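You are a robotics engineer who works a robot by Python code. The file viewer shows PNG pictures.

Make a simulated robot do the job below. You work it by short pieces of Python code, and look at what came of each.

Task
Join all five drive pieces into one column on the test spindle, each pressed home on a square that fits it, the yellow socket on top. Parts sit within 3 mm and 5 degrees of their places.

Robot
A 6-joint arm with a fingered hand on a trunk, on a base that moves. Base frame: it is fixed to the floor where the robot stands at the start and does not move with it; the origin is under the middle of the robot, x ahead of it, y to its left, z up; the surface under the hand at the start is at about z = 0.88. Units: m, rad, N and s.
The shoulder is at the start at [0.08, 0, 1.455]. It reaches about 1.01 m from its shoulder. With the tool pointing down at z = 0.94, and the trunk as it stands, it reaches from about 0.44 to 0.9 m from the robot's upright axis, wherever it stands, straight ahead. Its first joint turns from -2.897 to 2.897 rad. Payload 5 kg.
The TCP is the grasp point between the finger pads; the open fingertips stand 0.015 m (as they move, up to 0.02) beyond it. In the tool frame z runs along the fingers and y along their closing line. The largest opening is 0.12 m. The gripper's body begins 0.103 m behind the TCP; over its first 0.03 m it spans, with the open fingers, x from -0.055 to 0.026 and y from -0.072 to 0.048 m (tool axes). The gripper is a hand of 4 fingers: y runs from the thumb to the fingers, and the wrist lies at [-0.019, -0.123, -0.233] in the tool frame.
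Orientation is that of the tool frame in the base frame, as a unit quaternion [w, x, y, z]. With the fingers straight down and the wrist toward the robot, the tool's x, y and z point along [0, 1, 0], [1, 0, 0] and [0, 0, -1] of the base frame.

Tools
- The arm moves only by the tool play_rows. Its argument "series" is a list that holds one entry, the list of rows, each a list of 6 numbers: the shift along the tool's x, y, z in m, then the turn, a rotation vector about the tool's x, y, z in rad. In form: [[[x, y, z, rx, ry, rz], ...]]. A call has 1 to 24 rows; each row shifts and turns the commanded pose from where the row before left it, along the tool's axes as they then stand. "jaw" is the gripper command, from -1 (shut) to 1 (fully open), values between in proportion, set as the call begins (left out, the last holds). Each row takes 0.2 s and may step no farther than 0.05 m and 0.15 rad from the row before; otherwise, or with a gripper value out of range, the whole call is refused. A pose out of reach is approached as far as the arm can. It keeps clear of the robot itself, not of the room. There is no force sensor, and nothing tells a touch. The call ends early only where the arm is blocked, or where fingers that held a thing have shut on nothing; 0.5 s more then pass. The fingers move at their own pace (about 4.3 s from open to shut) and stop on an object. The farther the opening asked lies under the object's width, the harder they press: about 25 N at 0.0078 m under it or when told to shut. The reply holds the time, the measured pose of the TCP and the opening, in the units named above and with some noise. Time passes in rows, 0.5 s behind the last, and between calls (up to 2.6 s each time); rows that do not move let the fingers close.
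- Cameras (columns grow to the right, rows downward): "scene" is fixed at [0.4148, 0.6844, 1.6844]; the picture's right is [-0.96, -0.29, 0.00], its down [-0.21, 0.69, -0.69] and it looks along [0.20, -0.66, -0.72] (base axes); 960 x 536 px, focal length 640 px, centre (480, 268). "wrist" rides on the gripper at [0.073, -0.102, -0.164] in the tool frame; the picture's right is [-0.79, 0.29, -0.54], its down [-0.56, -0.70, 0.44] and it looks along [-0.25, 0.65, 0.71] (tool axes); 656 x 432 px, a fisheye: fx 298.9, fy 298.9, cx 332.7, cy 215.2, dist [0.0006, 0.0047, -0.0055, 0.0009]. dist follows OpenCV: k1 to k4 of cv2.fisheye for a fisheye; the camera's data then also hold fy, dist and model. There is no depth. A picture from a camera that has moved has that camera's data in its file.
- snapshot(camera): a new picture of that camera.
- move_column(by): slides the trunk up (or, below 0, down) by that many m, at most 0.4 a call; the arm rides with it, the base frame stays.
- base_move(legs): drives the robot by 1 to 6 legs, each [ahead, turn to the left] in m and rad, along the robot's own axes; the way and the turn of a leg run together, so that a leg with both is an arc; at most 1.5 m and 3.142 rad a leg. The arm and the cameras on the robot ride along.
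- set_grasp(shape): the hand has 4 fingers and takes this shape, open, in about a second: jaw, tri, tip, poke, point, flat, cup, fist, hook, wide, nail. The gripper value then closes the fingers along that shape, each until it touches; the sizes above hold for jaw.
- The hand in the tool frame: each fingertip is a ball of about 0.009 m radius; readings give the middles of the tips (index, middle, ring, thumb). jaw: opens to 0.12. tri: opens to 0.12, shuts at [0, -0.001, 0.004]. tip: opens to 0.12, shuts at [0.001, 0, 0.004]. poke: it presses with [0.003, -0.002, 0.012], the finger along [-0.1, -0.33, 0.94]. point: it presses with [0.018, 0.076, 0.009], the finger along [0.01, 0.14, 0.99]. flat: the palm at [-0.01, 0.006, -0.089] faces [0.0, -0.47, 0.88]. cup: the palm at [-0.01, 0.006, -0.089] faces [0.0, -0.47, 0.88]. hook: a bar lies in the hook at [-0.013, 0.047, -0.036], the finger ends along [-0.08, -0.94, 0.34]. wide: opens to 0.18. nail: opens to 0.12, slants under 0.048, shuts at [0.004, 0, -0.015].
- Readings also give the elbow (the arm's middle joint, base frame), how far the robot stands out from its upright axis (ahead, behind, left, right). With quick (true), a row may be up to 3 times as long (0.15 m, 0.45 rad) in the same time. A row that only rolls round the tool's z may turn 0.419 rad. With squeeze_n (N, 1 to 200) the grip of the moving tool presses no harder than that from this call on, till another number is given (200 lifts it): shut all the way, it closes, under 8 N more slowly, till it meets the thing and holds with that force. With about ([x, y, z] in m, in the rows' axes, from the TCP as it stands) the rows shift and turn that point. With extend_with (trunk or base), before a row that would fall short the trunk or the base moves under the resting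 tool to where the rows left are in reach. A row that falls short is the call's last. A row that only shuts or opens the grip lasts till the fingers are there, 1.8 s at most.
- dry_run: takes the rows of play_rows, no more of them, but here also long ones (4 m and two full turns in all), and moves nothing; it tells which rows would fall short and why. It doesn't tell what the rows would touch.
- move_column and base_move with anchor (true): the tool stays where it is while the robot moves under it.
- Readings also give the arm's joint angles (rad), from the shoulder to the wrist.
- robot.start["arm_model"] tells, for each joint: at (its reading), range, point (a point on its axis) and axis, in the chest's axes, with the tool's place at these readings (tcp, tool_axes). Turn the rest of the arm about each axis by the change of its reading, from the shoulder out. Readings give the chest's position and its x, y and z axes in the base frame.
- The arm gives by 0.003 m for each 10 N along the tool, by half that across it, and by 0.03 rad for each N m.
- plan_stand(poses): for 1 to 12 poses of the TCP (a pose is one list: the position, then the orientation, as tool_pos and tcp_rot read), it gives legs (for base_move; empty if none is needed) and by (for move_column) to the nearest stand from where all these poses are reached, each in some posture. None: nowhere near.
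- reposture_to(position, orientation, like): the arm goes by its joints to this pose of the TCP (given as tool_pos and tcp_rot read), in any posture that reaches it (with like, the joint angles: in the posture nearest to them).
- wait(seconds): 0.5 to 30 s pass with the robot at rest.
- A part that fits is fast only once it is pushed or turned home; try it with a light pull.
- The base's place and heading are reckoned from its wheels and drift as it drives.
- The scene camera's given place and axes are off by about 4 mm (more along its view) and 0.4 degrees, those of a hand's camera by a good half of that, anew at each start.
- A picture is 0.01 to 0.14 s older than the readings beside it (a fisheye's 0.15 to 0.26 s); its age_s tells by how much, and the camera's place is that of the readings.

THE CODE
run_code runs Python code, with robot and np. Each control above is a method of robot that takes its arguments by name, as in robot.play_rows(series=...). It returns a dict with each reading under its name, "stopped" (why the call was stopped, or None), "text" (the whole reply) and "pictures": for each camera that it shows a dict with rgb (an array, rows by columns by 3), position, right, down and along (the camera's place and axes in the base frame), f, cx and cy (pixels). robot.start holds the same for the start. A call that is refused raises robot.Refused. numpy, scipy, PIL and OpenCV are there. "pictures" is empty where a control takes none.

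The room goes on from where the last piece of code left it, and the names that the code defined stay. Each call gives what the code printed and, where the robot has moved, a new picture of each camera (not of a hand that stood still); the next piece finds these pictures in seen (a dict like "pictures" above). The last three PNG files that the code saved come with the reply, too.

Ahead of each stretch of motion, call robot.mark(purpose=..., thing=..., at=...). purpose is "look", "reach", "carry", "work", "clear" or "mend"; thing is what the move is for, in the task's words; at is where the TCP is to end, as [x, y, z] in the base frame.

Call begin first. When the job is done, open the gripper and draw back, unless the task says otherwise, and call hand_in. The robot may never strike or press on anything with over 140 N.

Request:
begin()

```text
The code runs in /workdir/runs/start0.
time: 0.0
tool_pos: [0.5856, -0.1031, 1.1151]
tcp_rot: [0.0, 0.708, 0.707, 0.0]
finger_gap: 0.1198
shape: jaw
fingertips: [[0.008, 0.0681, 0.004], [-0.014, 0.0687, 0.0045], [-0.0363, 0.0687, 0.0004], [0.0, -0.0687, 0.0017]]
joint angles: [0.309, 0.363, 0.0, 2.187, 0.195, -1.92, -0.182]
elbow: [0.2506, -0.053, 1.0871]
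trunk travel left (down, up): [-0.734, 0.106]
robot x, y, heading: [0.0021, 0.0, -0.003]
stands out: [0.678, 0.296, 0.338, 0.338]
chest position: [-0.0003, -0.0001, 1.4552]
chest axes: [[1.0, 0.0, -0.0001], [0.0, 1.0, 0.0], [0.0001, 0.0, 1.0]]
at 0 s; pictures: scene, wrist
```

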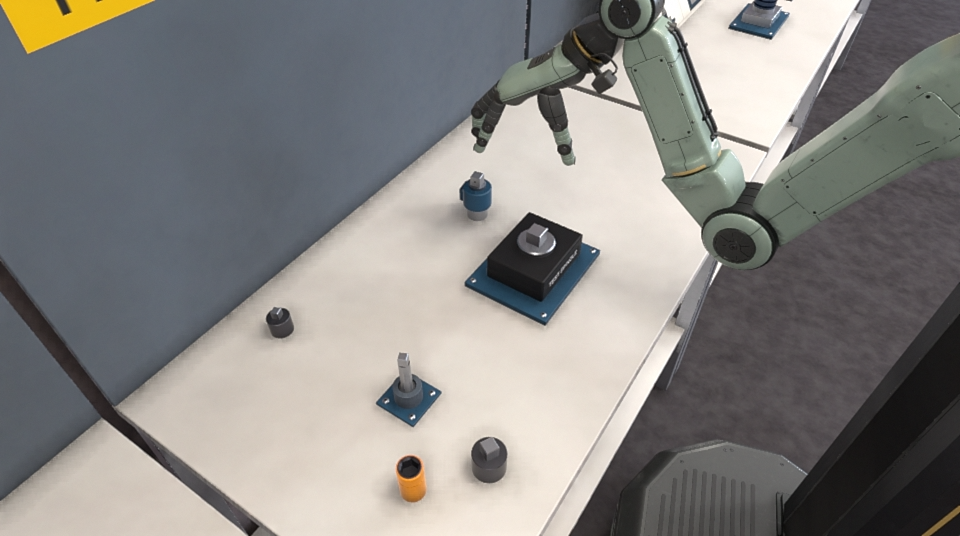

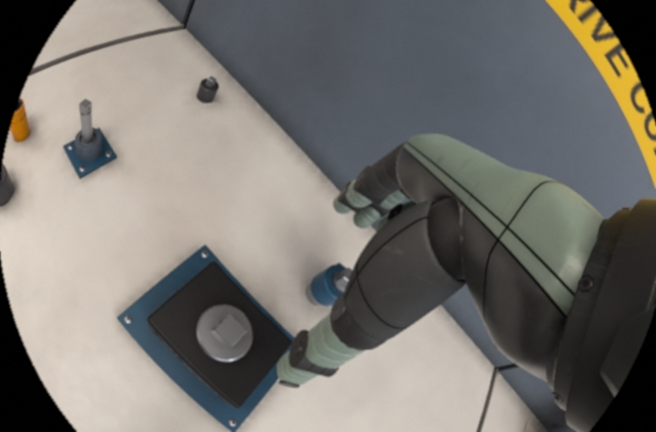

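```python
import numpy as np, cv2
from PIL import Image
print(robot.start.keys())
for k,v in robot.start.items():
    if k!='pictures': print(k, v)
for c,p in robot.start['pictures'].items():
    print(c, {k:v for k,v in p.items() if k!='rgb'})
sc=robot.start['pictures']['scene']
def crop(img,x0,y0,x1,y1,s,name=None):
    im=cv2.resize(img[y0:y1,x0:x1],None,fx=s,fy=s,interpolation=cv2.INTER_CUBIC)
    if name: Image.fromarray(im).save(name)
    return im
crop(sc['rgb'],440,150,620,330,6,'a.png')
crop(sc['rgb'],360,335,530,515,6,'b.png')
crop(sc['rgb'],250,290,310,350,12,'c.png')
```

```text
dict_keys(['stopped', 'text', 'time', 'tool_pos', 'tcp_rot', 'finger_gap', 'shape', 'fingertips', 'joint angles', 'elbow', 'trunk travel left (down, up)', 'robot x, y, heading', 'stands out', 'chest position', 'chest axes', 'pictures', 'arm_model'])
stopped None
text time: 0.0
tool_pos: [0.5856, -0.1031, 1.1151]
tcp_rot: [0.0, 0.708, 0.707, 0.0]
finger_gap: 0.1198
shape: jaw
fingertips: [[0.008, 0.0681, 0.004], [-0.014, 0.0687, 0.0045], [-0.0363, 0.0687, 0.0004], [0.0, -0.0687, 0.0017]]
joint angles: [0.309, 0.363, 0.0, 2.187, 0.195, -1.92, -0.182]
elbow: [0.2506, -0.053, 1.0871]
trunk travel left (down, up): [-0.734, 0.106]
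robot x, y, heading: [0.0021, 0.0, -0.003]
stands out: [0.678, 0.296, 0.338, 0.338]
chest position: [-0.0003, -0.0001, 1.4552]
chest axes: [[1.0, 0.0, -0.0001], [0.0, 1.0, 0.0], [0.0001, 0.0, 1.0]]
time 0.0
tool_pos [0.5856, -0.1031, 1.1151]
tcp_rot [0.0, 0.708, 0.707, 0.0]
finger_gap 0.1198
shape jaw
fingertips [[0.008, 0.0681, 0.004], [-0.014, 0.0687, 0.0045], [-0.0363, 0.0687, 0.0004], [0.0, -0.0687, 0.0017]]
joint angles [0.309, 0.363, 0.0, 2.187, 0.195, -1.92, -0.182]
elbow [0.2506, -0.053, 1.0871]
trunk travel left (down, up) [-0.734, 0.106]
robot x, y, heading [0.0021, 0.0, -0.003]
stands out [0.678, 0.296, 0.338, 0.338]
chest position [-0.0003, -0.0001, 1.4552]
chest axes [[1.0, 0.0, -0.0001], [0.0, 1.0, 0.0], [0.0001, 0.0, 1.0]]
arm_model {'at': [0.30857, 0.3625, 0.0, 2.18637, 0.19548, -1.92004, -0.18151], 'range': [[-2.86234, 2.86234], [-1.15192, 2.16421], [0.0, 0.0], [0.03491, 2.56563], [-2.86234, 2.86234], [-2.00713, 2.00713], [-3.00197, 3.00197]], 'point': [[0.0799, 0.0001, 0.1051], [0.0799, 0.0001, 0.0001], [0.1212, -0.0131, -0.1141], [0.252, -0.0548, -0.3668], [0.3404, -0.083, -0.2982], [0.4634, -0.1222, -0.1065], [0.5056, -0.1222, -0.1624]], 'axis': [[0.0001, 0.0, -1.0], [-0.3036, -0.9528, 0.0], [0.0, 0.0, 0.0], [-0.3036, -0.9528, 0.0], [0.5322, -0.1696, 0.8295], [-0.1444, -0.9836, -0.1085], [0.6018, -0.0003, -0.7986]], 'slides': [False, False, False, False, False, False, False], 'tcp': [0.5864, -0.1028, -0.3395], 'tool_axes': [[0.0002, 1.0, -0.0002], [1.0, -0.0002, 0.0], [0.0, -0.0002, -1.0]]}
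scene {'position': array([0.4148, 0.6844, 1.6844]), 'right': array([-0.9566, -0.2914,  0.    ]), 'down': array([-0.2096,  0.688 , -0.6948]), 'along': array([ 0.2025, -0.6646, -0.7192]), 'f': 640.4, 'cx': 480.0, 'cy': 268.0, 'age_s': 0.021}
wrist {'position': array([ 0.485 , -0.0287,  1.2795]), 'right': array([ 0.287 , -0.7896,  0.5425]), 'down': array([-0.7013, -0.5589, -0.4424]), 'along': array([ 0.6526, -0.2534, -0.7141]), 'f': 298.9, 'cx': 332.7, 'cy': 215.2, 'fy': 298.9, 'dist': array([ 0.0006,  0.0047, -0.0055,  0.0009]), 'model': 'fisheye', 'age_s': 0.163}
at 0 s; pictures: a.png, b.png, c.png
```

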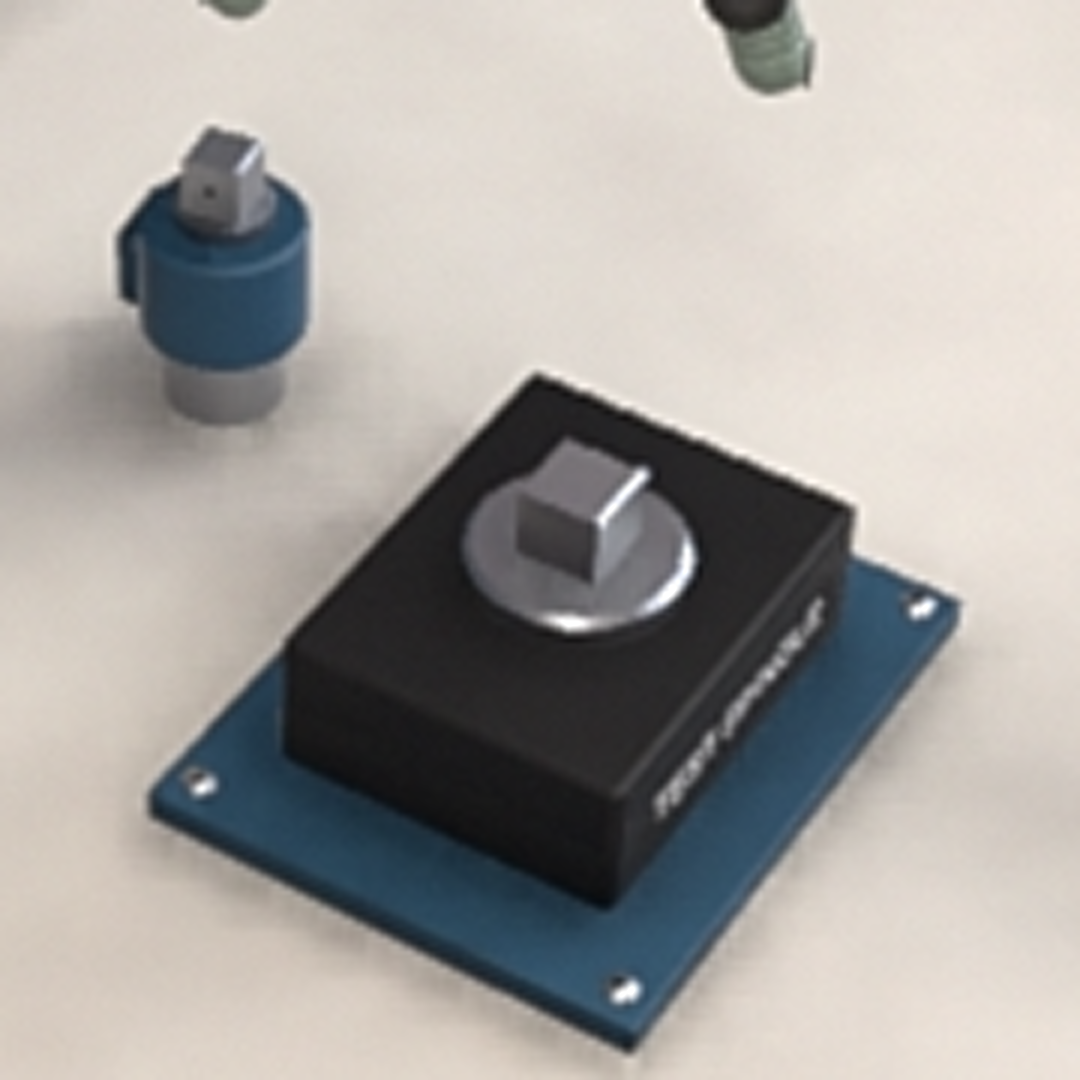

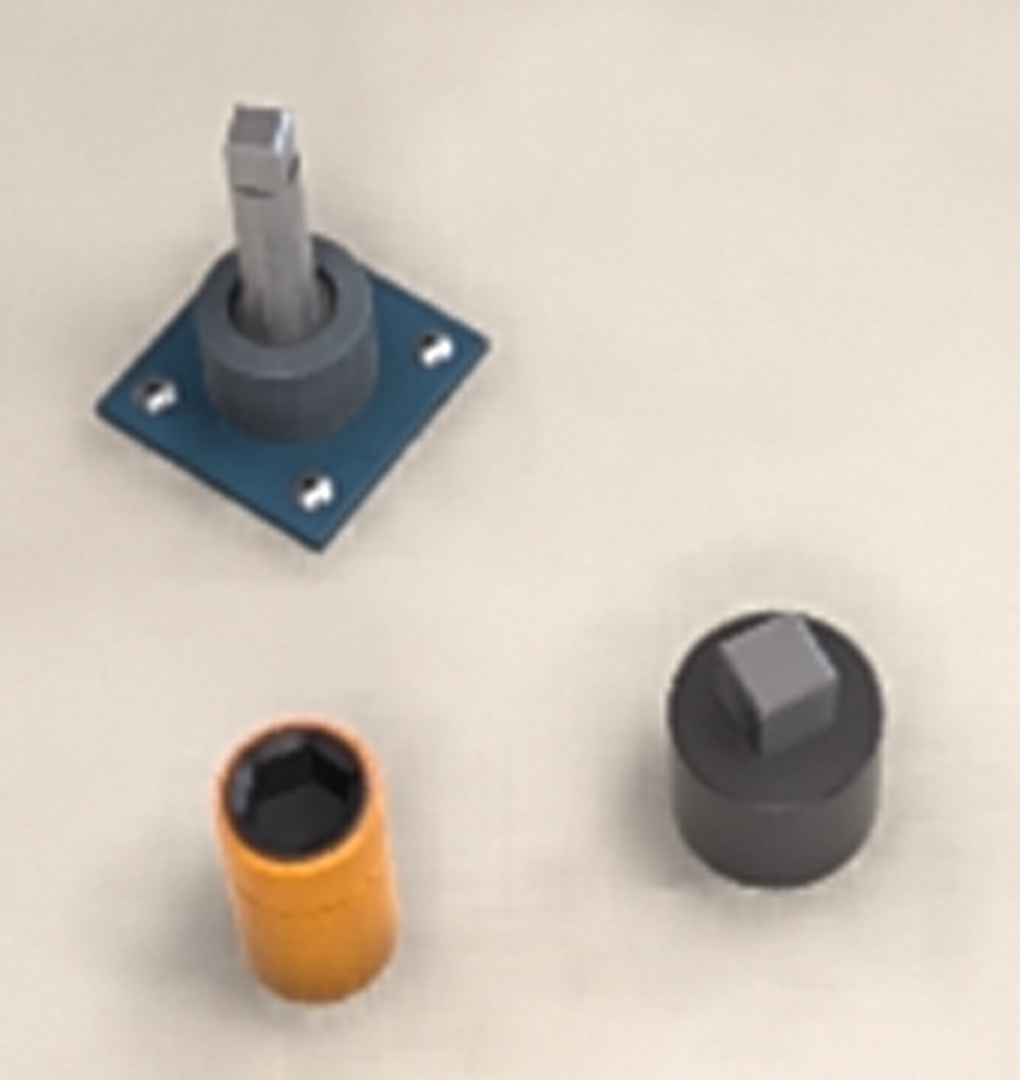

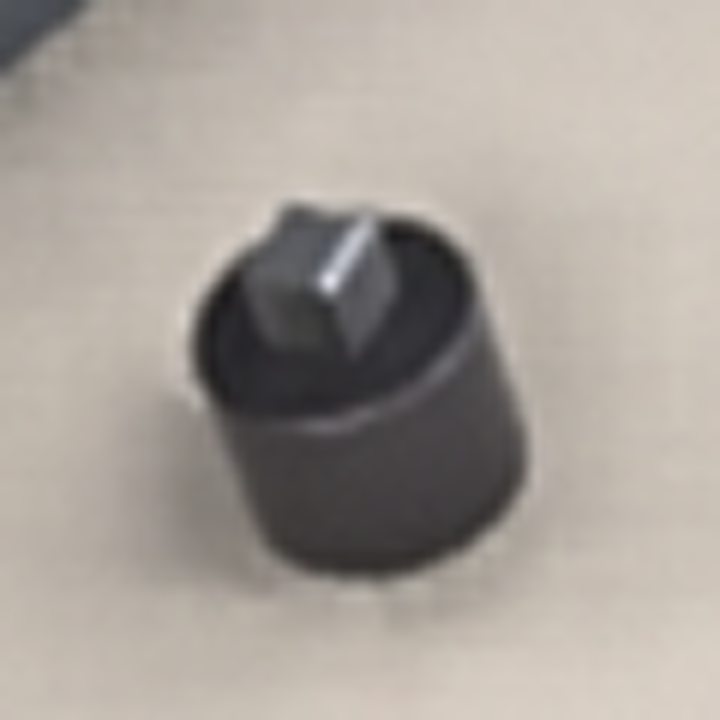

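```python
from scipy.spatial.transform import Rotation as Rot
from scipy.optimize import least_squares
def avgsnap(cam,n=12):
    ims=[];ps=[]
    for i in range(n):
        r=robot.snapshot(camera=cam); p=r['pictures'][cam]; ims.append(p['rgb'].astype(np.float32)); ps.append(p)
    q=dict(ps[-1]); q['rgbf']=np.mean(ims,0); q['rgb']=np.clip(q['rgbf']+.5,0,255).astype(np.uint8)
    for k in ['position','right','down','along']: q[k]=np.mean([p[k] for p in ps],0)
    q['std']=np.std(ims,0).mean()
    return q,r
S0,r=avgsnap('scene'); print(r['text'],S0['std'])
W0,r=avgsnap('wrist'); print(r['text'],W0['std'])
def camR(c):
    M=np.array([c['right'],c['down'],c['along']]);U,s,Vt=np.linalg.svd(M);return U@Vt
def proj(c,P):
    P=np.atleast_2d(P); X=(P-c['position'])@camR(c).T
    if c.get('model')=='fisheye':
        r=np.hypot(X[:,0],X[:,1]); th=np.arctan2(r,X[:,2]); k=c['dist']
        td=th*(1+k[0]*th**2+k[1]*th**4+k[2]*th**6+k[3]*th**8)
        return np.c_[c['cx']+c['f']*td*X[:,0]/r, c['cy']+c['fy']*td*X[:,1]/r]
    return np.c_[c['cx']+c['f']*X[:,0]/X[:,2], c['cy']+c['f']*X[:,1]/X[:,2]]
def ray(c,uv):
    x=(uv[0]-c['cx'])/c['f']; y=(uv[1]-c['cy'])/c['f']
    if c.get('model')=='fisheye':
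        td=np.hypot(x,y); th=td;k=c['dist']
        for i in range(20): th=td/(1+k[0]*th**2+k[1]*th**4+k[2]*th**6+k[3]*th**8)
        d=np.array([np.sin(th)*x/td,np.sin(th)*y/td,np.cos(th)])
    else: d=np.array([x,y,1.]); d/=np.linalg.norm(d)
    return camR(c).T@d
def bp(c,uv,z):
    d=ray(c,uv); return c['position']+d*(z-c['position'][2])/d[2]
def tri(obs):
    A=np.zeros((3,3));b=np.zeros(3)
    for c,uv in obs:
        d=ray(c,uv);M=np.eye(3)-np.outer(d,d);A+=M;b+=M@c['position']
    P=np.linalg.solve(A,b)
    return P,[np.round(proj(c,P)[0]-uv,2) for c,uv in obs]
crop(W0['rgb'],100,230,370,432,4,'a.png')
crop(W0['rgb'],0,60,240,220,5,'b.png')
crop(S0['rgb'],440,150,620,330,6,'c.png')
```

```text
taken 0.80139107
taken 5.91822
at 0 s; pictures: a.png, b.png, c.png
```

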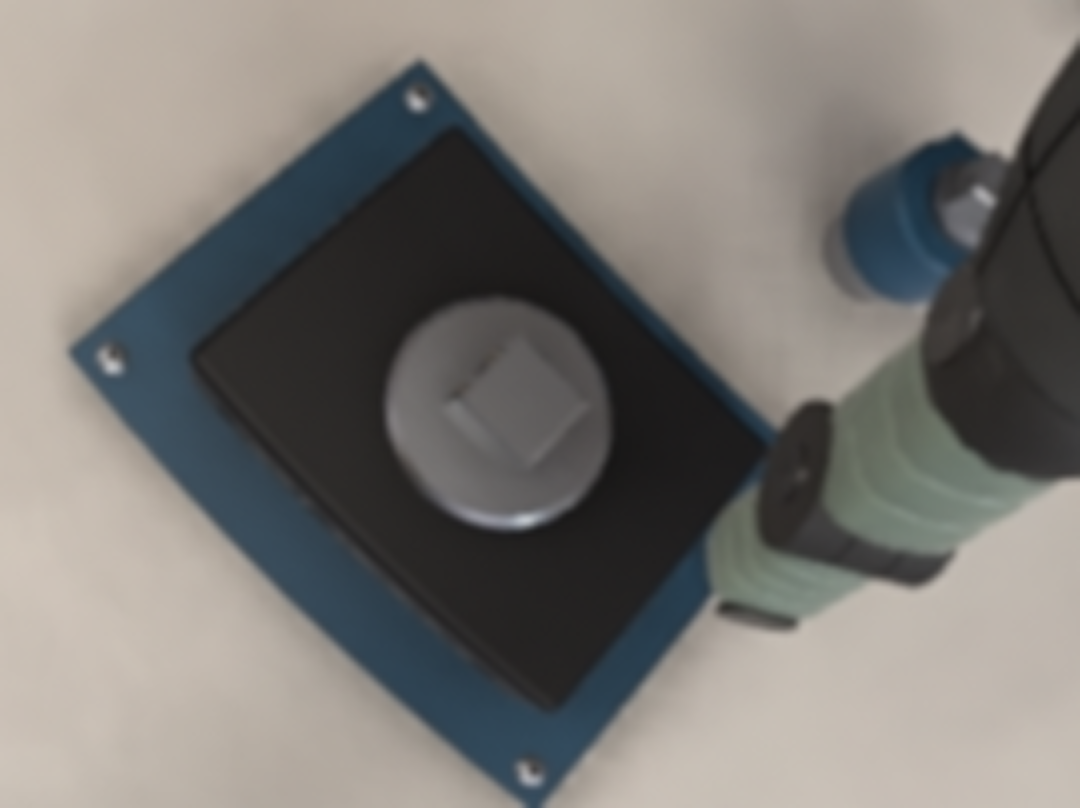

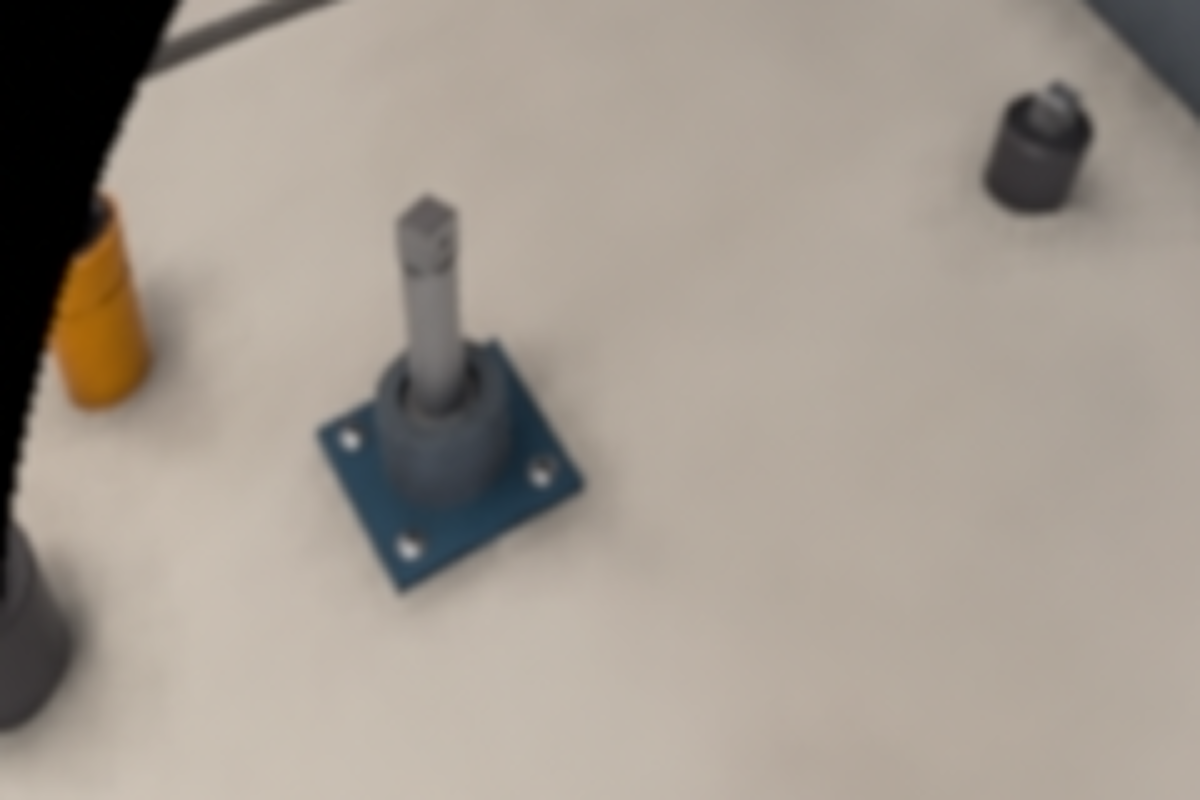

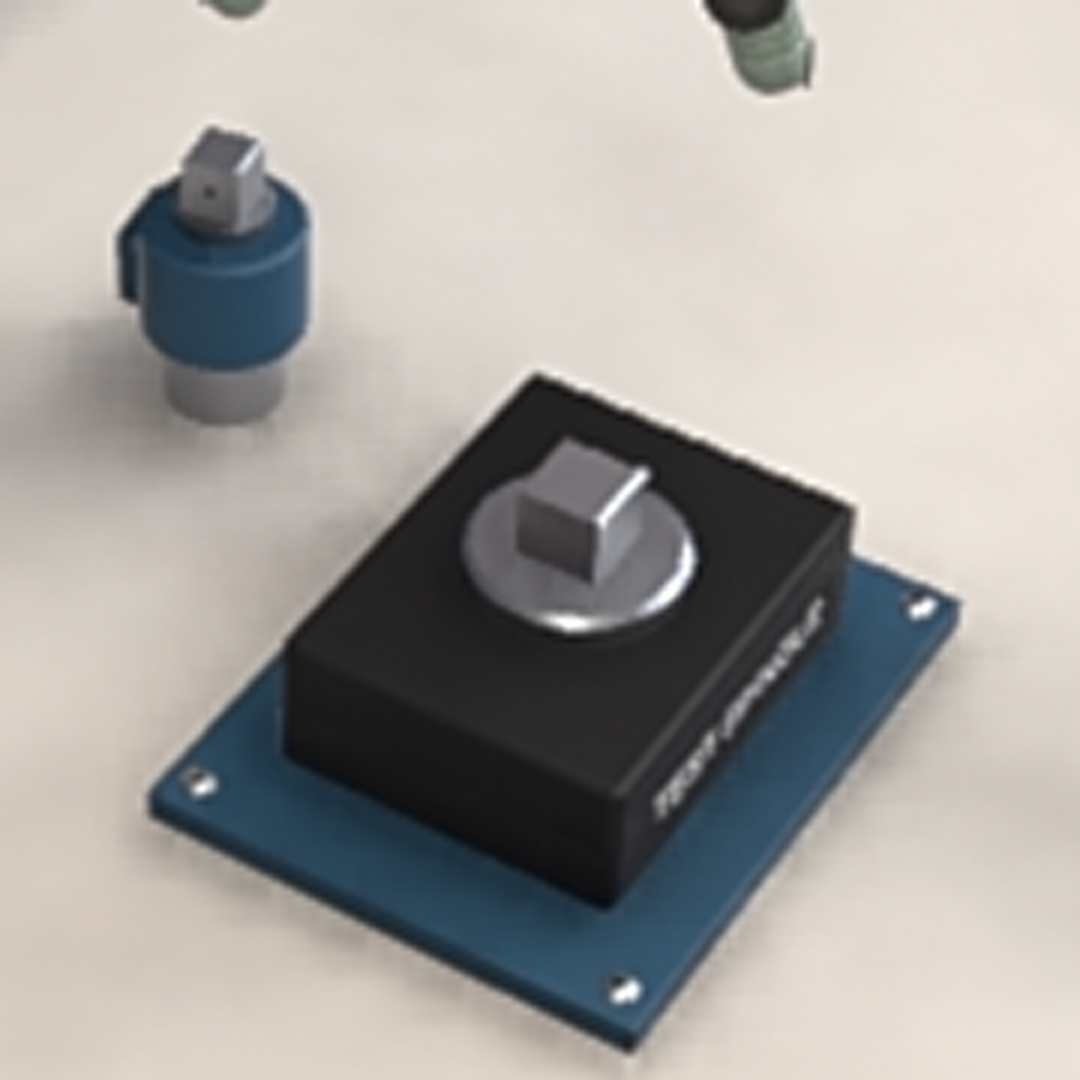

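```python
def cp(X,Y,x0,y0,s): return np.array([x0+(X+.5)/s-.5,y0+(Y+.5)/s-.5])
sA=lambda X,Y:cp(X,Y,440,150,6); sB=lambda X,Y:cp(X,Y,360,335,6); sC=lambda X,Y:cp(X,Y,250,290,12)
wA=lambda X,Y:cp(X,Y,100,230,4); wB=lambda X,Y:cp(X,Y,0,60,5)
np.set_printoptions(precision=4,suppress=True,linewidth=150)
pairs={'screw1':(sA(199,783),wA(418,96)),'screw2':(sA(622,989),wA(112,357)),'screw3':(sA(917,604),wA(531,771)),
'box1':(sA(285,645),wA(455,127)),'box2':(sA(620,797),wA(195,357)),'box3':(sA(855,510),wA(555,708)),
'sq top':(sA(584,478),wA(524,400)),
'hs1':(sB(155,395),wB(541,470)),'hs3':(sB(433,347),wB(410,543)),
'hs1b':(sB(313,491),wB(350,437)),
'ext top':(sB(259,127),wB(428,213)),'small top':(sC(312,250),wB(1058,95))}
for k,(a,b) in pairs.items():
    print(k,*tri([(S0,a),(W0,b)]))
print()
for k,uv in dict(h1=sB(97,408),h2=sB(318,549),h3=sB(490,345)).items(): print(k,bp(S0,uv,.884))
for k,uv in dict(h1=wB(318,433),h2=wB(402,592),h3=wB(585,485),h4=wB(495,338)).items(): print(k,bp(W0,uv,.884))
```

```text
screw1 [ 0.6423 -0.0158  0.8943] [array([-0.8 , -0.51]), array([-0.74,  0.9 ])]
screw2 [0.5116 0.0228 0.8933] [array([-0.84, -0.2 ]), array([-0.5 ,  0.97])]
screw3 [ 0.4611 -0.1477  0.8916] [array([-0.34, -0.01]), array([-0.09,  0.43])]
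box1 [ 0.622  -0.0317  0.9397] [array([-0.73, -0.47]), array([-0.74,  0.91])]
box2 [ 0.5214 -0.0026  0.9397] [array([-0.87, -0.24]), array([-0.6 ,  1.13])]
box3 [ 0.483  -0.1334  0.9365] [array([-0.9 , -0.09]), array([-0.34,  1.24])]
sq top [ 0.5523 -0.0814  0.9765] [array([-0.8 , -0.33]), array([-0.69,  1.16])]
hs1 [0.7041 0.2206 0.8485] [array([0.94, 0.61]), array([ 0.69, -0.74])]
hs3 [0.6342 0.2101 0.8893] [array([-1.03, -0.56]), array([-0.76,  0.87])]
hs1b [0.6474 0.2555 0.8888] [array([-0.8 , -0.45]), array([-0.57,  0.63])]
ext top [0.6645 0.2253 0.9871] [array([-1.22, -0.88]), array([-1.14,  1.11])]
small top [0.9036 0.1646 0.9302] [array([-0.66, -0.88]), array([-0.74,  0.55])]

h1 [0.7054 0.2472 0.884 ]
h2 [0.6408 0.2673 0.884 ]
h3 [0.6208 0.2029 0.884 ]
h1 [0.6446 0.2692 0.884 ]
h2 [0.6249 0.203  0.884 ]
h3 [0.6898 0.1848 0.884 ]
h4 [0.7102 0.2515 0.884 ]
at 0 s; pictures: none, as the robot has not moved
```

```python
for i in range(5):
    r=robot.snapshot(camera='wrist');p=r['pictures']['wrist'];print(list(r.keys()),p['position'],p['right'],p['along'],p['rgb'].mean(),p['age_s'])
W0,r=avgsnap('wrist',16); print(W0['std'])
S0,r=avgsnap('scene',16); print(S0['std'])
def gam(img,g=0.6): return (255*(np.clip(img,0,255)/255.)**g).astype(np.uint8)
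def cropf(c,x0,y0,x1,y1,s,g=0.7):
    im=cv2.resize(c['rgbf'][y0:y1,x0:x1],None,fx=s,fy=s,interpolation=cv2.INTER_CUBIC); return gam(im,g)
def save(im,n): Image.fromarray(im).save(n)
save(np.hstack([cropf(S0,460,428,520,490,12),cropf(S0,382,447,442,509,12)]),'a.png')
save(np.hstack([cropf(S0,446,164,506,226,12),cropf(S0,506,208,566,270,12)]),'b.png')
save(np.hstack([cropf(S0,376,346,436,412,12),cropf(S0,250,290,310,356,12)]),'c.png')
```

```text
['stopped', 'text', 'taken', 'pictures'] [ 0.485  -0.0287  1.2795] [ 0.287  -0.7896  0.5425] [ 0.6526 -0.2534 -0.7141] 113.07991874623607 0.163
['stopped', 'text', 'taken', 'pictures'] [ 0.485  -0.0287  1.2795] [ 0.287  -0.7896  0.5425] [ 0.6526 -0.2534 -0.7141] 110.42608942148449 0.163
['stopped', 'text', 'taken', 'pictures'] [ 0.485  -0.0287  1.2795] [ 0.287  -0.7896  0.5425] [ 0.6526 -0.2534 -0.7141] 111.8033101381361 0.163
['stopped', 'text', 'taken', 'pictures'] [ 0.485  -0.0287  1.2795] [ 0.287  -0.7896  0.5425] [ 0.6526 -0.2534 -0.7141] 107.5846013060825 0.163
['stopped', 'text', 'taken', 'pictures'] [ 0.485  -0.0287  1.2795] [ 0.287  -0.7896  0.5425] [ 0.6526 -0.2534 -0.7141] 108.0329331808943 0.163
4.805157
0.815441
at 0 s; pictures: a.png, b.png, c.png
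```

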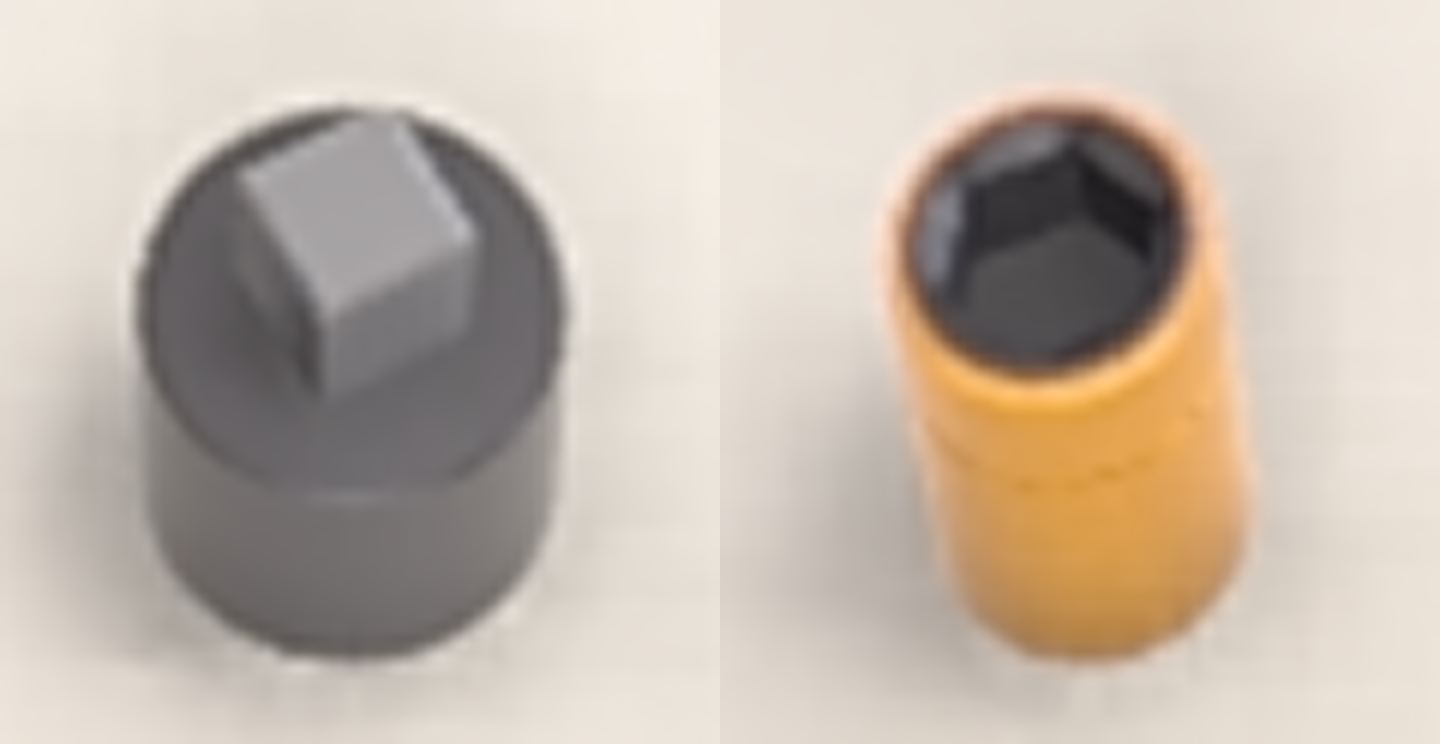

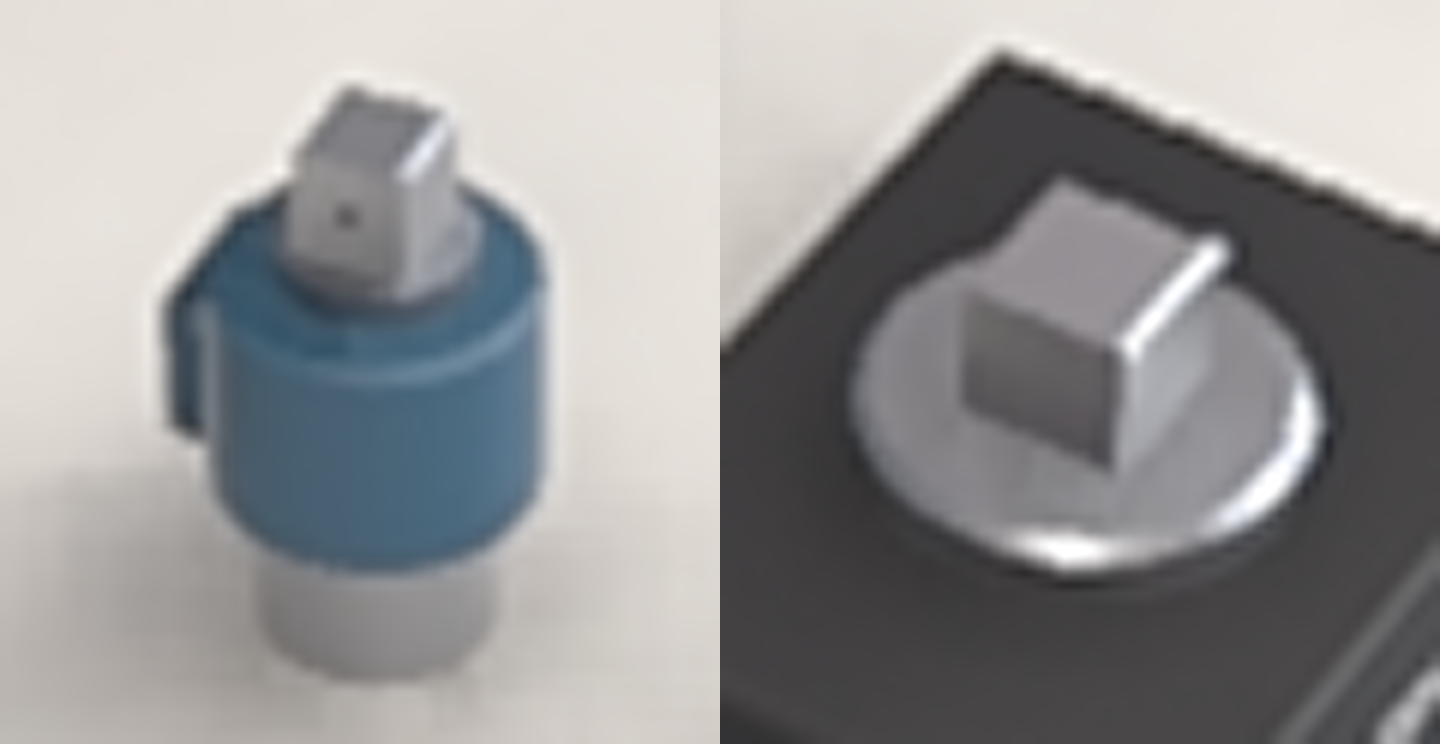

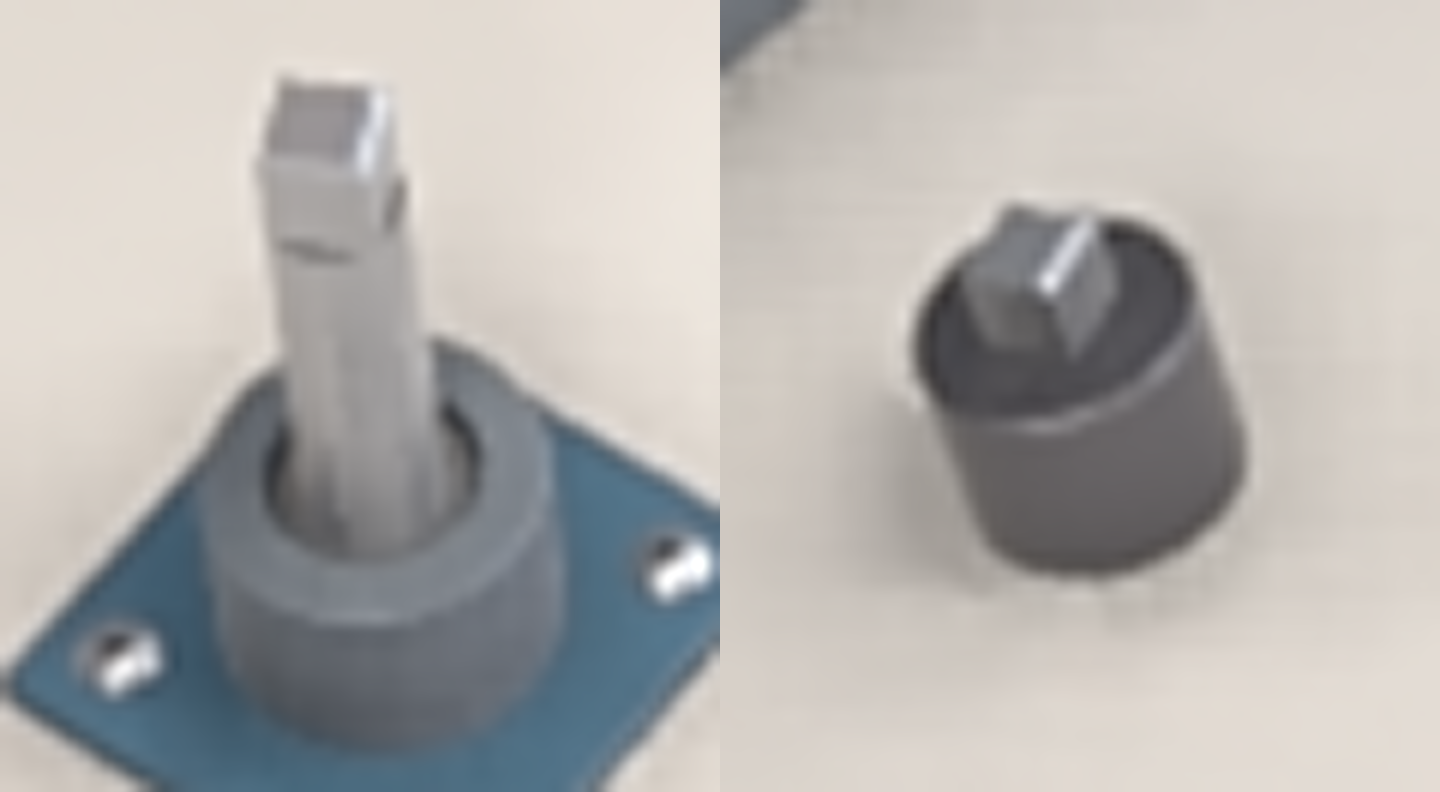

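```python
ZT=0.883
def onaxis(c,uv,xy):
    d=ray(c,uv);o=c['position'];t=np.dot(np.array(xy)-o[:2],d[:2])/np.dot(d[:2],d[:2]);return o+t*d
def sq(c,pts,z):
    P=np.array([bp(c,p,z) for p in pts]);n=len(P)
    e=[P[(i+1)%n]-P[i] for i in range(n)]
    print('  ctr',P.mean(0),'len',[round(np.linalg.norm(x)*1e3,1) for x in e],'ang',[round(np.degrees(np.arctan2(x[1],x[0]))%90,1) for x in e])
def cyl(c,f,near,wpx,tops):
    Pn=bp(c,f(*near),ZT); dist=np.linalg.norm(Pn-c['position']); 
    X=camR(c)@(Pn-c['position']); r=wpx/12/c['f']*X[2]/2
    d=Pn[:2]-c['position'][:2];d/=np.linalg.norm(d); C=Pn[:2]+d*r
    print('C',C,'dia',2*r,[ (onaxis(c,f(*t),C)-[0,0,ZT]) for t in tops]);return C
fL=lambda X,Y:cp(X,Y,460,428,12); fY=lambda X,Y:cp(X-720,Y,382,447,12)
fB=lambda X,Y:cp(X,Y,446,164,12); fS=lambda X,Y:cp(X-720,Y,506,208,12)
fE=lambda X,Y:cp(X,Y,376,346,12); fR=lambda X,Y:cp(X-720,Y,250,290,12)
print('large');cyl(S0,fL,(350,660),415,[(352,300),(357,208)]); sq(S0,[fL(240,175),fL(392,110),fL(476,238),fL(325,310)],ZT+.063)
print('yellow');cyl(S0,fY,(1105,662),305,[(1048,245)]); sq(S0,[fY(968,188),fY(1075,145),fY(1162,207)],ZT+.07)
print('blue');cyl(S0,fB,(377,680),240,[(378,278),(378,240),(372,135)]); sq(S0,[fB(292,155),fB(345,88),fB(455,105),fB(405,182)],ZT+.1)
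print('small');cyl(S0,fR,(1130,572),270,[(1055,322),(1032,250)]); sq(S0,[fR(965,275),fR(1012,205),fR(1098,218),fR(1050,295)],ZT+.05)
print('spindle');sq(S0,[fS(960,283),fS(1065,178),fS(1228,245),fS(1125,352)],.9765); print(onaxis(S0,fS(1115,475),bp(S0,fS(1125,352),.9765)[:2]))
sq(W0,[wA(458,398),wA(522,333),wA(590,403),wA(528,466)],.9765)
print('ext');sq(S0,[fE(258,160),fE(282,78),fE(390,85),fE(370,172)],.987)
print('box');sq(S0,[sA(285,645),sA(620,797),sA(855,510),sA(537,372)],.939);sq(W0,[wA(455,127),wA(195,357),wA(555,708),wA(770,452)],.939)
```

```text
large
C [0.5212 0.2937] dia 0.045460934087265786 [array([0.5218, 0.2938, 0.038 ]), array([0.5214, 0.2937, 0.0581])]
  ctr [0.5206 0.2963 0.946 ] len [np.float64(17.9), np.float64(17.2), np.float64(17.9), np.float64(17.9)] ang [np.float64(42.2), np.float64(47.0), np.float64(44.2), np.float64(46.7)]
yellow
C [0.6086 0.3545] dia 0.03269687574446687 [array([0.6073, 0.3537, 0.0626])]
  ctr [0.606  0.3498 0.953 ] len [np.float64(11.6), np.float64(11.6), np.float64(20.1)] ang [np.float64(41.1), np.float64(70.9), np.float64(11.0)]
blue
C [ 0.6878 -0.1916] dia 0.03750292330206034 [array([ 0.6874, -0.1917,  0.0649]), array([ 0.6873, -0.1917,  0.0722]), array([ 0.6881, -0.1915,  0.092 ])]
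  ctr [ 0.6849 -0.1824  0.983 ] len [np.float64(17.8), np.float64(16.8), np.float64(19.8), np.float64(17.8)] ang [np.float64(81.3), np.float64(2.8), np.float64(85.0), np.float64(85.9)]
small
C [0.9042 0.1661] dia 0.03544844595515567 [array([0.903 , 0.1649, 0.0312]), array([0.9028, 0.1647, 0.0455])]
  ctr [0.9002 0.1676 0.933 ] len [np.float64(12.2), np.float64(11.7), np.float64(13.3), np.float64(12.0)] ang [np.float64(0.9), np.float64(6.2), np.float64(2.4), np.float64(1.0)]
spindle
  ctr [ 0.551  -0.0802  0.9765] len [np.float64(26.3), np.float64(25.4), np.float64(26.3), np.float64(25.5)] ang [np.float64(70.9), np.float64(74.5), np.float64(71.0), np.float64(74.5)]
[ 0.5428 -0.0644  0.9535]
  ctr [ 0.5538 -0.0817  0.9765] len [np.float64(24.8), np.float64(25.2), np.float64(24.2), np.float64(24.4)] ang [np.float64(73.6), np.float64(72.7), np.float64(71.7), np.float64(74.1)]
ext
  ctr [0.6625 0.2263 0.987 ] len [np.float64(11.4), np.float64(12.2), np.float64(12.0), np.float64(12.7)] ang [np.float64(8.4), np.float64(12.4), np.float64(10.8), np.float64(9.6)]
box
  ctr [ 0.5511 -0.082   0.939 ] len [np.float64(104.7), np.float64(133.5), np.float64(105.6), np.float64(136.4)] ang [np.float64(74.1), np.float64(73.1), np.float64(72.6), np.float64(73.5)]
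  ctr [ 0.5539 -0.0826  0.939 ] len [np.float64(105.1), np.float64(135.5), np.float64(104.4), np.float64(137.4)] ang [np.float64(73.7), np.float64(73.5), np.float64(72.7), np.float64(73.3)]
at 0 s; pictures: none, as the robot has not moved
```

```python
AM=robot.start['arm_model']
def fk(q,chest=np.array([0,0,1.4552]),full=False):
    R=np.eye(3);t=np.zeros(3);pts=[]
    for i in range(7):
        a=np.array(AM['axis'][i]);p=np.array(AM['point'][i]);pts.append(R@p+t+chest)
        if np.linalg.norm(a)<.5: continue
        Ri=Rot.from_rotvec(a/np.linalg.norm(a)*(q[i]-AM['at'][i])).as_matrix()
        t=t+R@(p-Ri@p);R=R@Ri
    P=R@np.array(AM['tcp'])+t+chest;M=R@np.array(AM['tool_axes']).T
    return (P,M,pts) if full else (P,M)
R0=np.array([[0,1,0],[1,0,0],[0,0,-1.]])
def Rz(d): return Rot.from_euler('z',d,degrees=True).as_matrix()
def RY(yaw): return Rz(yaw)@R0
rng=np.array(AM['range']);idx=[0,1,3,4,5,6]
def ik(P,M,q0=None,dz=0):
    q0=np.array(AM['at'] if q0 is None else q0,float)
    def f(x):
        q=np.zeros(7);q[idx]=x;p,m=fk(q,np.array([0,0,1.4552+dz]));return np.r_[p-P,0.3*Rot.from_matrix(m@M.T).as_rotvec()]
    s=least_squares(f,np.clip(q0[idx],rng[idx,0]+1e-4,rng[idx,1]-1e-4),bounds=(rng[idx,0],rng[idx,1]));q=np.zeros(7);q[idx]=s.x
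    return q,np.linalg.norm(s.fun)
for nm,P in dict(large=[.521,.294,.905],blue=[.688,-.192,.935],small=[.904,.166,.903],ext=[.663,.226,.95],sock=[.608,.354,.925],p1=[.553,-.082,.975],p2=[.553,-.082,1.07],p3=[.553,-.082,1.12],p4=[.553,-.082,1.18],p5=[.553,-.082,1.25]).items():
    print(nm)
    for yaw in [-60,-45,-30,-15,0,15,30,45,60]:
        q,e=ik(np.array(P),RY(yaw));print('  ',yaw,q.round(2),round(e,4),fk(q,full=True)[2][3].round(3))
print('wall',bp(S0,(117,405),ZT),bp(S0,(470,120),ZT),'front',bp(S0,(545,530),ZT),bp(S0,(705,265),ZT))
```

```text
large
   -60 [-0.82  0.4   0.    1.41 -0.66 -1.94  1.66] 0.0 [0.212 0.142 1.095]
   -45 [-0.82  0.32  0.    1.54 -0.67 -1.82  1.43] 0.0 [0.191 0.12  1.08 ]
   -30 [-0.81  0.24  0.    1.65 -0.63 -1.68  1.19] 0.0 [0.173 0.097 1.069]
   -15 [-0.77  0.17  0.    1.74 -0.54 -1.55  0.94] 0.0 [0.158 0.075 1.061]
   0 [-0.71  0.12  0.    1.8  -0.41 -1.42  0.67] 0.0 [0.147 0.058 1.056]
   15 [-0.64  0.09  0.    1.84 -0.23 -1.33  0.36] 0.0 [0.141 0.046 1.054]
   30 [-0.56  0.09  0.    1.85 -0.02 -1.29  0.04] 0.0 [0.143 0.04  1.053]
   45 [-0.48  0.11  0.    1.82  0.19 -1.31 -0.29] 0.0 [0.154 0.039 1.055]
   60 [-0.42  0.16  0.    1.76  0.37 -1.38 -0.6 ] 0.0 [0.173 0.042 1.059]
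blue
   -60 [ 0.18  0.42  0.    1.46 -0.48 -1.45  0.82] 0.0 [ 0.28  -0.036  1.1  ]
   -45 [ 0.23  0.38  0.    1.53 -0.33 -1.35  0.53] 0.0 [ 0.263 -0.043  1.092]
   -30 [ 0.29  0.36  0.    1.56 -0.14 -1.29  0.23] 0.0 [ 0.253 -0.052  1.088]
   -15 [ 0.35  0.37  0.    1.54  0.06 -1.27 -0.09] 0.0 [ 0.252 -0.064  1.09 ]
   0 [ 0.41  0.4   0.    1.49  0.25 -1.3  -0.4 ] 0.0 [ 0.259 -0.078  1.096]
   15 [ 0.46  0.46  0.    1.41  0.42 -1.37 -0.7 ] 0.0 [ 0.272 -0.094  1.107]
   30 [ 0.49  0.53  0.    1.28  0.54 -1.45 -0.97] 0.0 [ 0.291 -0.112  1.124]
   45 [ 0.5   0.62  0.    1.13  0.62 -1.54 -1.24] 0.0 [ 0.315 -0.129  1.147]
   60 [ 0.5   0.73  0.    0.93  0.65 -1.62 -1.5 ] 0.0 [ 0.343 -0.144  1.178]
small
   -60 [-0.32  1.07  0.    0.21 -0.68 -1.07  1.62] 0.0821 [0.436 0.12  1.293]
   -45 [-0.31  1.06  0.    0.21 -0.67 -0.93  1.39] 0.0623 [0.436 0.113 1.29 ]
   -30 [-0.28  1.05  0.    0.21 -0.61 -0.8   1.13] 0.0458 [0.438 0.103 1.287]
   -15 [-0.25  1.05  0.    0.21 -0.47 -0.67  0.79] 0.0343 [0.441 0.091 1.285]
   0 [-0.21  1.04  0.    0.21 -0.22 -0.58  0.35] 0.0294 [0.444 0.076 1.284]
   15 [-0.16  1.05  0.    0.21  0.1  -0.56 -0.15] 0.032 [0.447 0.061 1.285]
   30 [-0.13  1.05  0.    0.21  0.37 -0.62 -0.62] 0.0415 [0.449 0.047 1.286]
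   45 [-0.1   1.06  0.    0.21  0.55 -0.72 -0.99] 0.0566 [0.452 0.036 1.289]
   60 [-0.08  1.07  0.    0.21  0.65 -0.84 -1.28] 0.0755 [0.454 0.029 1.292]
ext
   -60 [-0.57  0.59  0.    1.22 -0.66 -1.79  1.46] 0.0 [0.299 0.14  1.139]
   -45 [-0.56  0.51  0.    1.37 -0.63 -1.68  1.21] 0.0 [0.277 0.122 1.118]
   -30 [-0.53  0.44  0.    1.49 -0.55 -1.56  0.95] 0.0 [0.259 0.104 1.103]
   -15 [-0.48  0.38  0.    1.57 -0.42 -1.46  0.68] 0.0 [0.247 0.087 1.092]
   0 [-0.42  0.35  0.    1.62 -0.25 -1.37  0.39] 0.0 [0.241 0.072 1.086]
   15 [-0.36  0.34  0.    1.63 -0.06 -1.33  0.09] 0.0 [0.242 0.061 1.085]
   30 [-0.29  0.36  0.    1.61  0.14 -1.33 -0.22] 0.0 [0.252 0.052 1.088]
   45 [-0.24  0.4   0.    1.54  0.32 -1.38 -0.51] 0.0 [0.269 0.046 1.095]
   60 [-0.2   0.46  0.    1.44  0.47 -1.46 -0.79] 0.0 [0.291 0.043 1.108]
sock
   -60 [-0.79  0.71  0.    0.93 -0.64 -1.79  1.74] 0.0 [0.288 0.209 1.172]
   -45 [-0.79  0.6   0.    1.13 -0.65 -1.7   1.47] 0.0 [0.266 0.186 1.142]
   -30 [-0.77  0.51  0.    1.29 -0.62 -1.59  1.21] 0.0 [0.248 0.162 1.119]
   -15 [-0.74  0.44  0.    1.41 -0.53 -1.47  0.95] 0.0 [0.234 0.14  1.103]
   0 [-0.69  0.39  0.    1.49 -0.4  -1.37  0.67] 0.0 [0.226 0.121 1.093]
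   15 [-0.63  0.36  0.    1.53 -0.23 -1.29  0.37] 0.0 [0.224 0.106 1.087]
   30 [-0.57  0.35  0.    1.54 -0.03 -1.25  0.05] 0.0 [0.229 0.095 1.087]
   45 [-0.51  0.38  0.    1.51  0.17 -1.26 -0.28] 0.0 [0.242 0.09  1.091]
   60 [-0.46  0.42  0.    1.43  0.35 -1.31 -0.59] 0.0 [0.261 0.089 1.1  ]
p1
   -60 [-0.04  0.12  0.    2.02 -0.57 -1.77  0.86] 0.0 [0.168 0.003 1.056]
   -45 [ 0.02  0.07  0.    2.09 -0.43 -1.65  0.61] 0.0 [ 0.148 -0.002  1.052]
   -30 [ 0.1   0.04  0.    2.12 -0.25 -1.56  0.34] 0.0 [ 0.135 -0.006  1.05 ]
   -15 [ 0.2   0.03  0.    2.13 -0.04 -1.52  0.06] 0.0 [ 0.132 -0.01   1.05 ]
   0 [ 0.28  0.05  0.    2.11  0.17 -1.54 -0.23] 0.0 [ 0.138 -0.017  1.051]
   15 [ 0.35  0.1   0.    2.06  0.36 -1.6  -0.5 ] 0.0 [ 0.153 -0.027  1.054]
   30 [ 0.4   0.15  0.    1.98  0.51 -1.69 -0.75] 0.0 [ 0.173 -0.04   1.059]
   45 [ 0.43  0.22  0.    1.89  0.62 -1.8  -0.97] 0.0 [ 0.196 -0.053  1.067]
   60 [ 0.43  0.3   0.    1.78  0.69 -1.92 -1.18] 0.0 [ 0.221 -0.065  1.077]
p2
   -60 [-0.04  0.26  0.    2.16 -0.63 -2.    0.69] 0.0 [0.223 0.005 1.072]
   -45 [ 0.02  0.22  0.    2.23 -0.46 -1.91  0.49] 0.0 [ 0.206 -0.003  1.066]
   -30 [ 0.1   0.19  0.    2.27 -0.26 -1.85  0.27] 0.0 [ 0.194 -0.012  1.063]
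   -15 [ 0.2   0.19  0.    2.28 -0.04 -1.82  0.04] 0.0 [ 0.191 -0.022  1.062]
   0 [ 0.28  0.2   0.    2.25  0.17 -1.83 -0.18] 0.0 [ 0.195 -0.033  1.064]
   15 [ 0.35  0.24  0.    2.2   0.37 -1.87 -0.4 ] 0.0 [ 0.205 -0.046  1.069]
   30 [ 0.4   0.29  0.    2.12  0.54 -1.93 -0.61] 0.0 [ 0.221 -0.06   1.076]
   45 [ 0.43  0.35  0.    2.02  0.67 -2.01 -0.81] 0.0014 [ 0.239 -0.072  1.085]
   60 [ 0.43  0.37  0.    1.92  0.76 -2.01 -1.03] 0.0278 [ 0.246 -0.077  1.089]
p3
   -60 [-0.04  0.3   0.    2.22 -0.66 -2.01  0.63] 0.0266 [0.236 0.006 1.077]
   -45 [ 0.02  0.3   0.    2.28 -0.48 -2.01  0.42] 0.0097 [ 0.236 -0.004  1.077]
   -30 [ 0.1   0.3   0.    2.32 -0.27 -2.    0.22] 0.0 [ 0.235 -0.016  1.077]
   -15 [ 0.2   0.29  0.    2.33 -0.04 -1.98  0.04] 0.0 [ 0.231 -0.03   1.077]
   0 [ 0.28  0.31  0.    2.31  0.18 -1.98 -0.15] 0.0 [ 0.233 -0.044  1.079]
   15 [ 0.35  0.34  0.    2.25  0.39 -2.01 -0.34] 0.0 [ 0.241 -0.059  1.084]
   30 [ 0.41  0.36  0.    2.17  0.57 -2.01 -0.54] 0.0109 [ 0.245 -0.071  1.088]
   45 [ 0.43  0.38  0.    2.07  0.72 -2.01 -0.74] 0.0288 [ 0.25  -0.079  1.092]
   60 [ 0.44  0.4   0.    1.97  0.82 -2.01 -0.95] 0.0535 [ 0.257 -0.083  1.096]
p4
   -60 [-0.05  0.35  0.    2.27 -0.72 -2.01  0.56] 0.0585 [0.257 0.01  1.087]
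   -45 [ 0.01  0.35  0.    2.33 -0.52 -2.01  0.37] 0.0445 [ 0.255 -0.002  1.086]
   -30 [ 0.1   0.34  0.    2.37 -0.29 -2.01  0.2 ] 0.0363 [ 0.253 -0.017  1.085]
   -15 [ 0.2   0.35  0.    2.38 -0.04 -2.01  0.03] 0.0324 [ 0.253 -0.035  1.086]
   0 [ 0.29  0.37  0.    2.35  0.21 -2.01 -0.13] 0.032 [ 0.255 -0.052  1.089]
   15 [ 0.37  0.39  0.    2.29  0.44 -2.01 -0.3 ] 0.0356 [ 0.258 -0.069  1.093]
   30 [ 0.42  0.41  0.    2.21  0.63 -2.01 -0.47] 0.0443 [ 0.262 -0.082  1.098]
   45 [ 0.45  0.44  0.    2.11  0.79 -2.01 -0.66] 0.0594 [ 0.268 -0.091  1.104]
   60 [ 0.46  0.46  0.    2.02  0.9  -2.01 -0.85] 0.0816 [ 0.274 -0.096  1.109]
p5
   -60 [-0.09  0.45  0.    2.29 -0.83 -2.01  0.45] 0.0927 [0.29  0.019 1.105]
   -45 [-0.02  0.43  0.    2.36 -0.61 -2.01  0.3 ] 0.083 [0.285 0.004 1.101]
   -30 [ 0.08  0.42  0.    2.41 -0.34 -2.01  0.16] 0.0779 [ 0.28  -0.016  1.099]
   -15 [ 0.2   0.42  0.    2.41 -0.03 -2.01  0.03] 0.0752 [ 0.278 -0.04   1.1  ]
   0 [ 0.31  0.44  0.    2.38  0.26 -2.01 -0.1 ] 0.0739 [ 0.278 -0.064  1.104]
   15 [ 0.4   0.47  0.    2.31  0.52 -2.01 -0.23] 0.0748 [ 0.282 -0.085  1.11 ]
   30 [ 0.46  0.51  0.    2.23  0.74 -2.01 -0.38] 0.0798 [ 0.288 -0.102  1.118]
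   45 [ 0.48  0.54  0.    2.13  0.9  -2.01 -0.54] 0.0909 [ 0.294 -0.112  1.125]
   60 [ 0.49  0.56  0.    2.04  1.03 -2.01 -0.71] 0.1092 [ 0.301 -0.118  1.132]
wall [1.0611 0.3591 0.883 ] [ 0.7962 -0.4906  0.883 ] front [0.4305 0.3548 0.883 ] [ 0.2663 -0.1778  0.883 ]
at 0 s; pictures: none, as the robot has not moved
```

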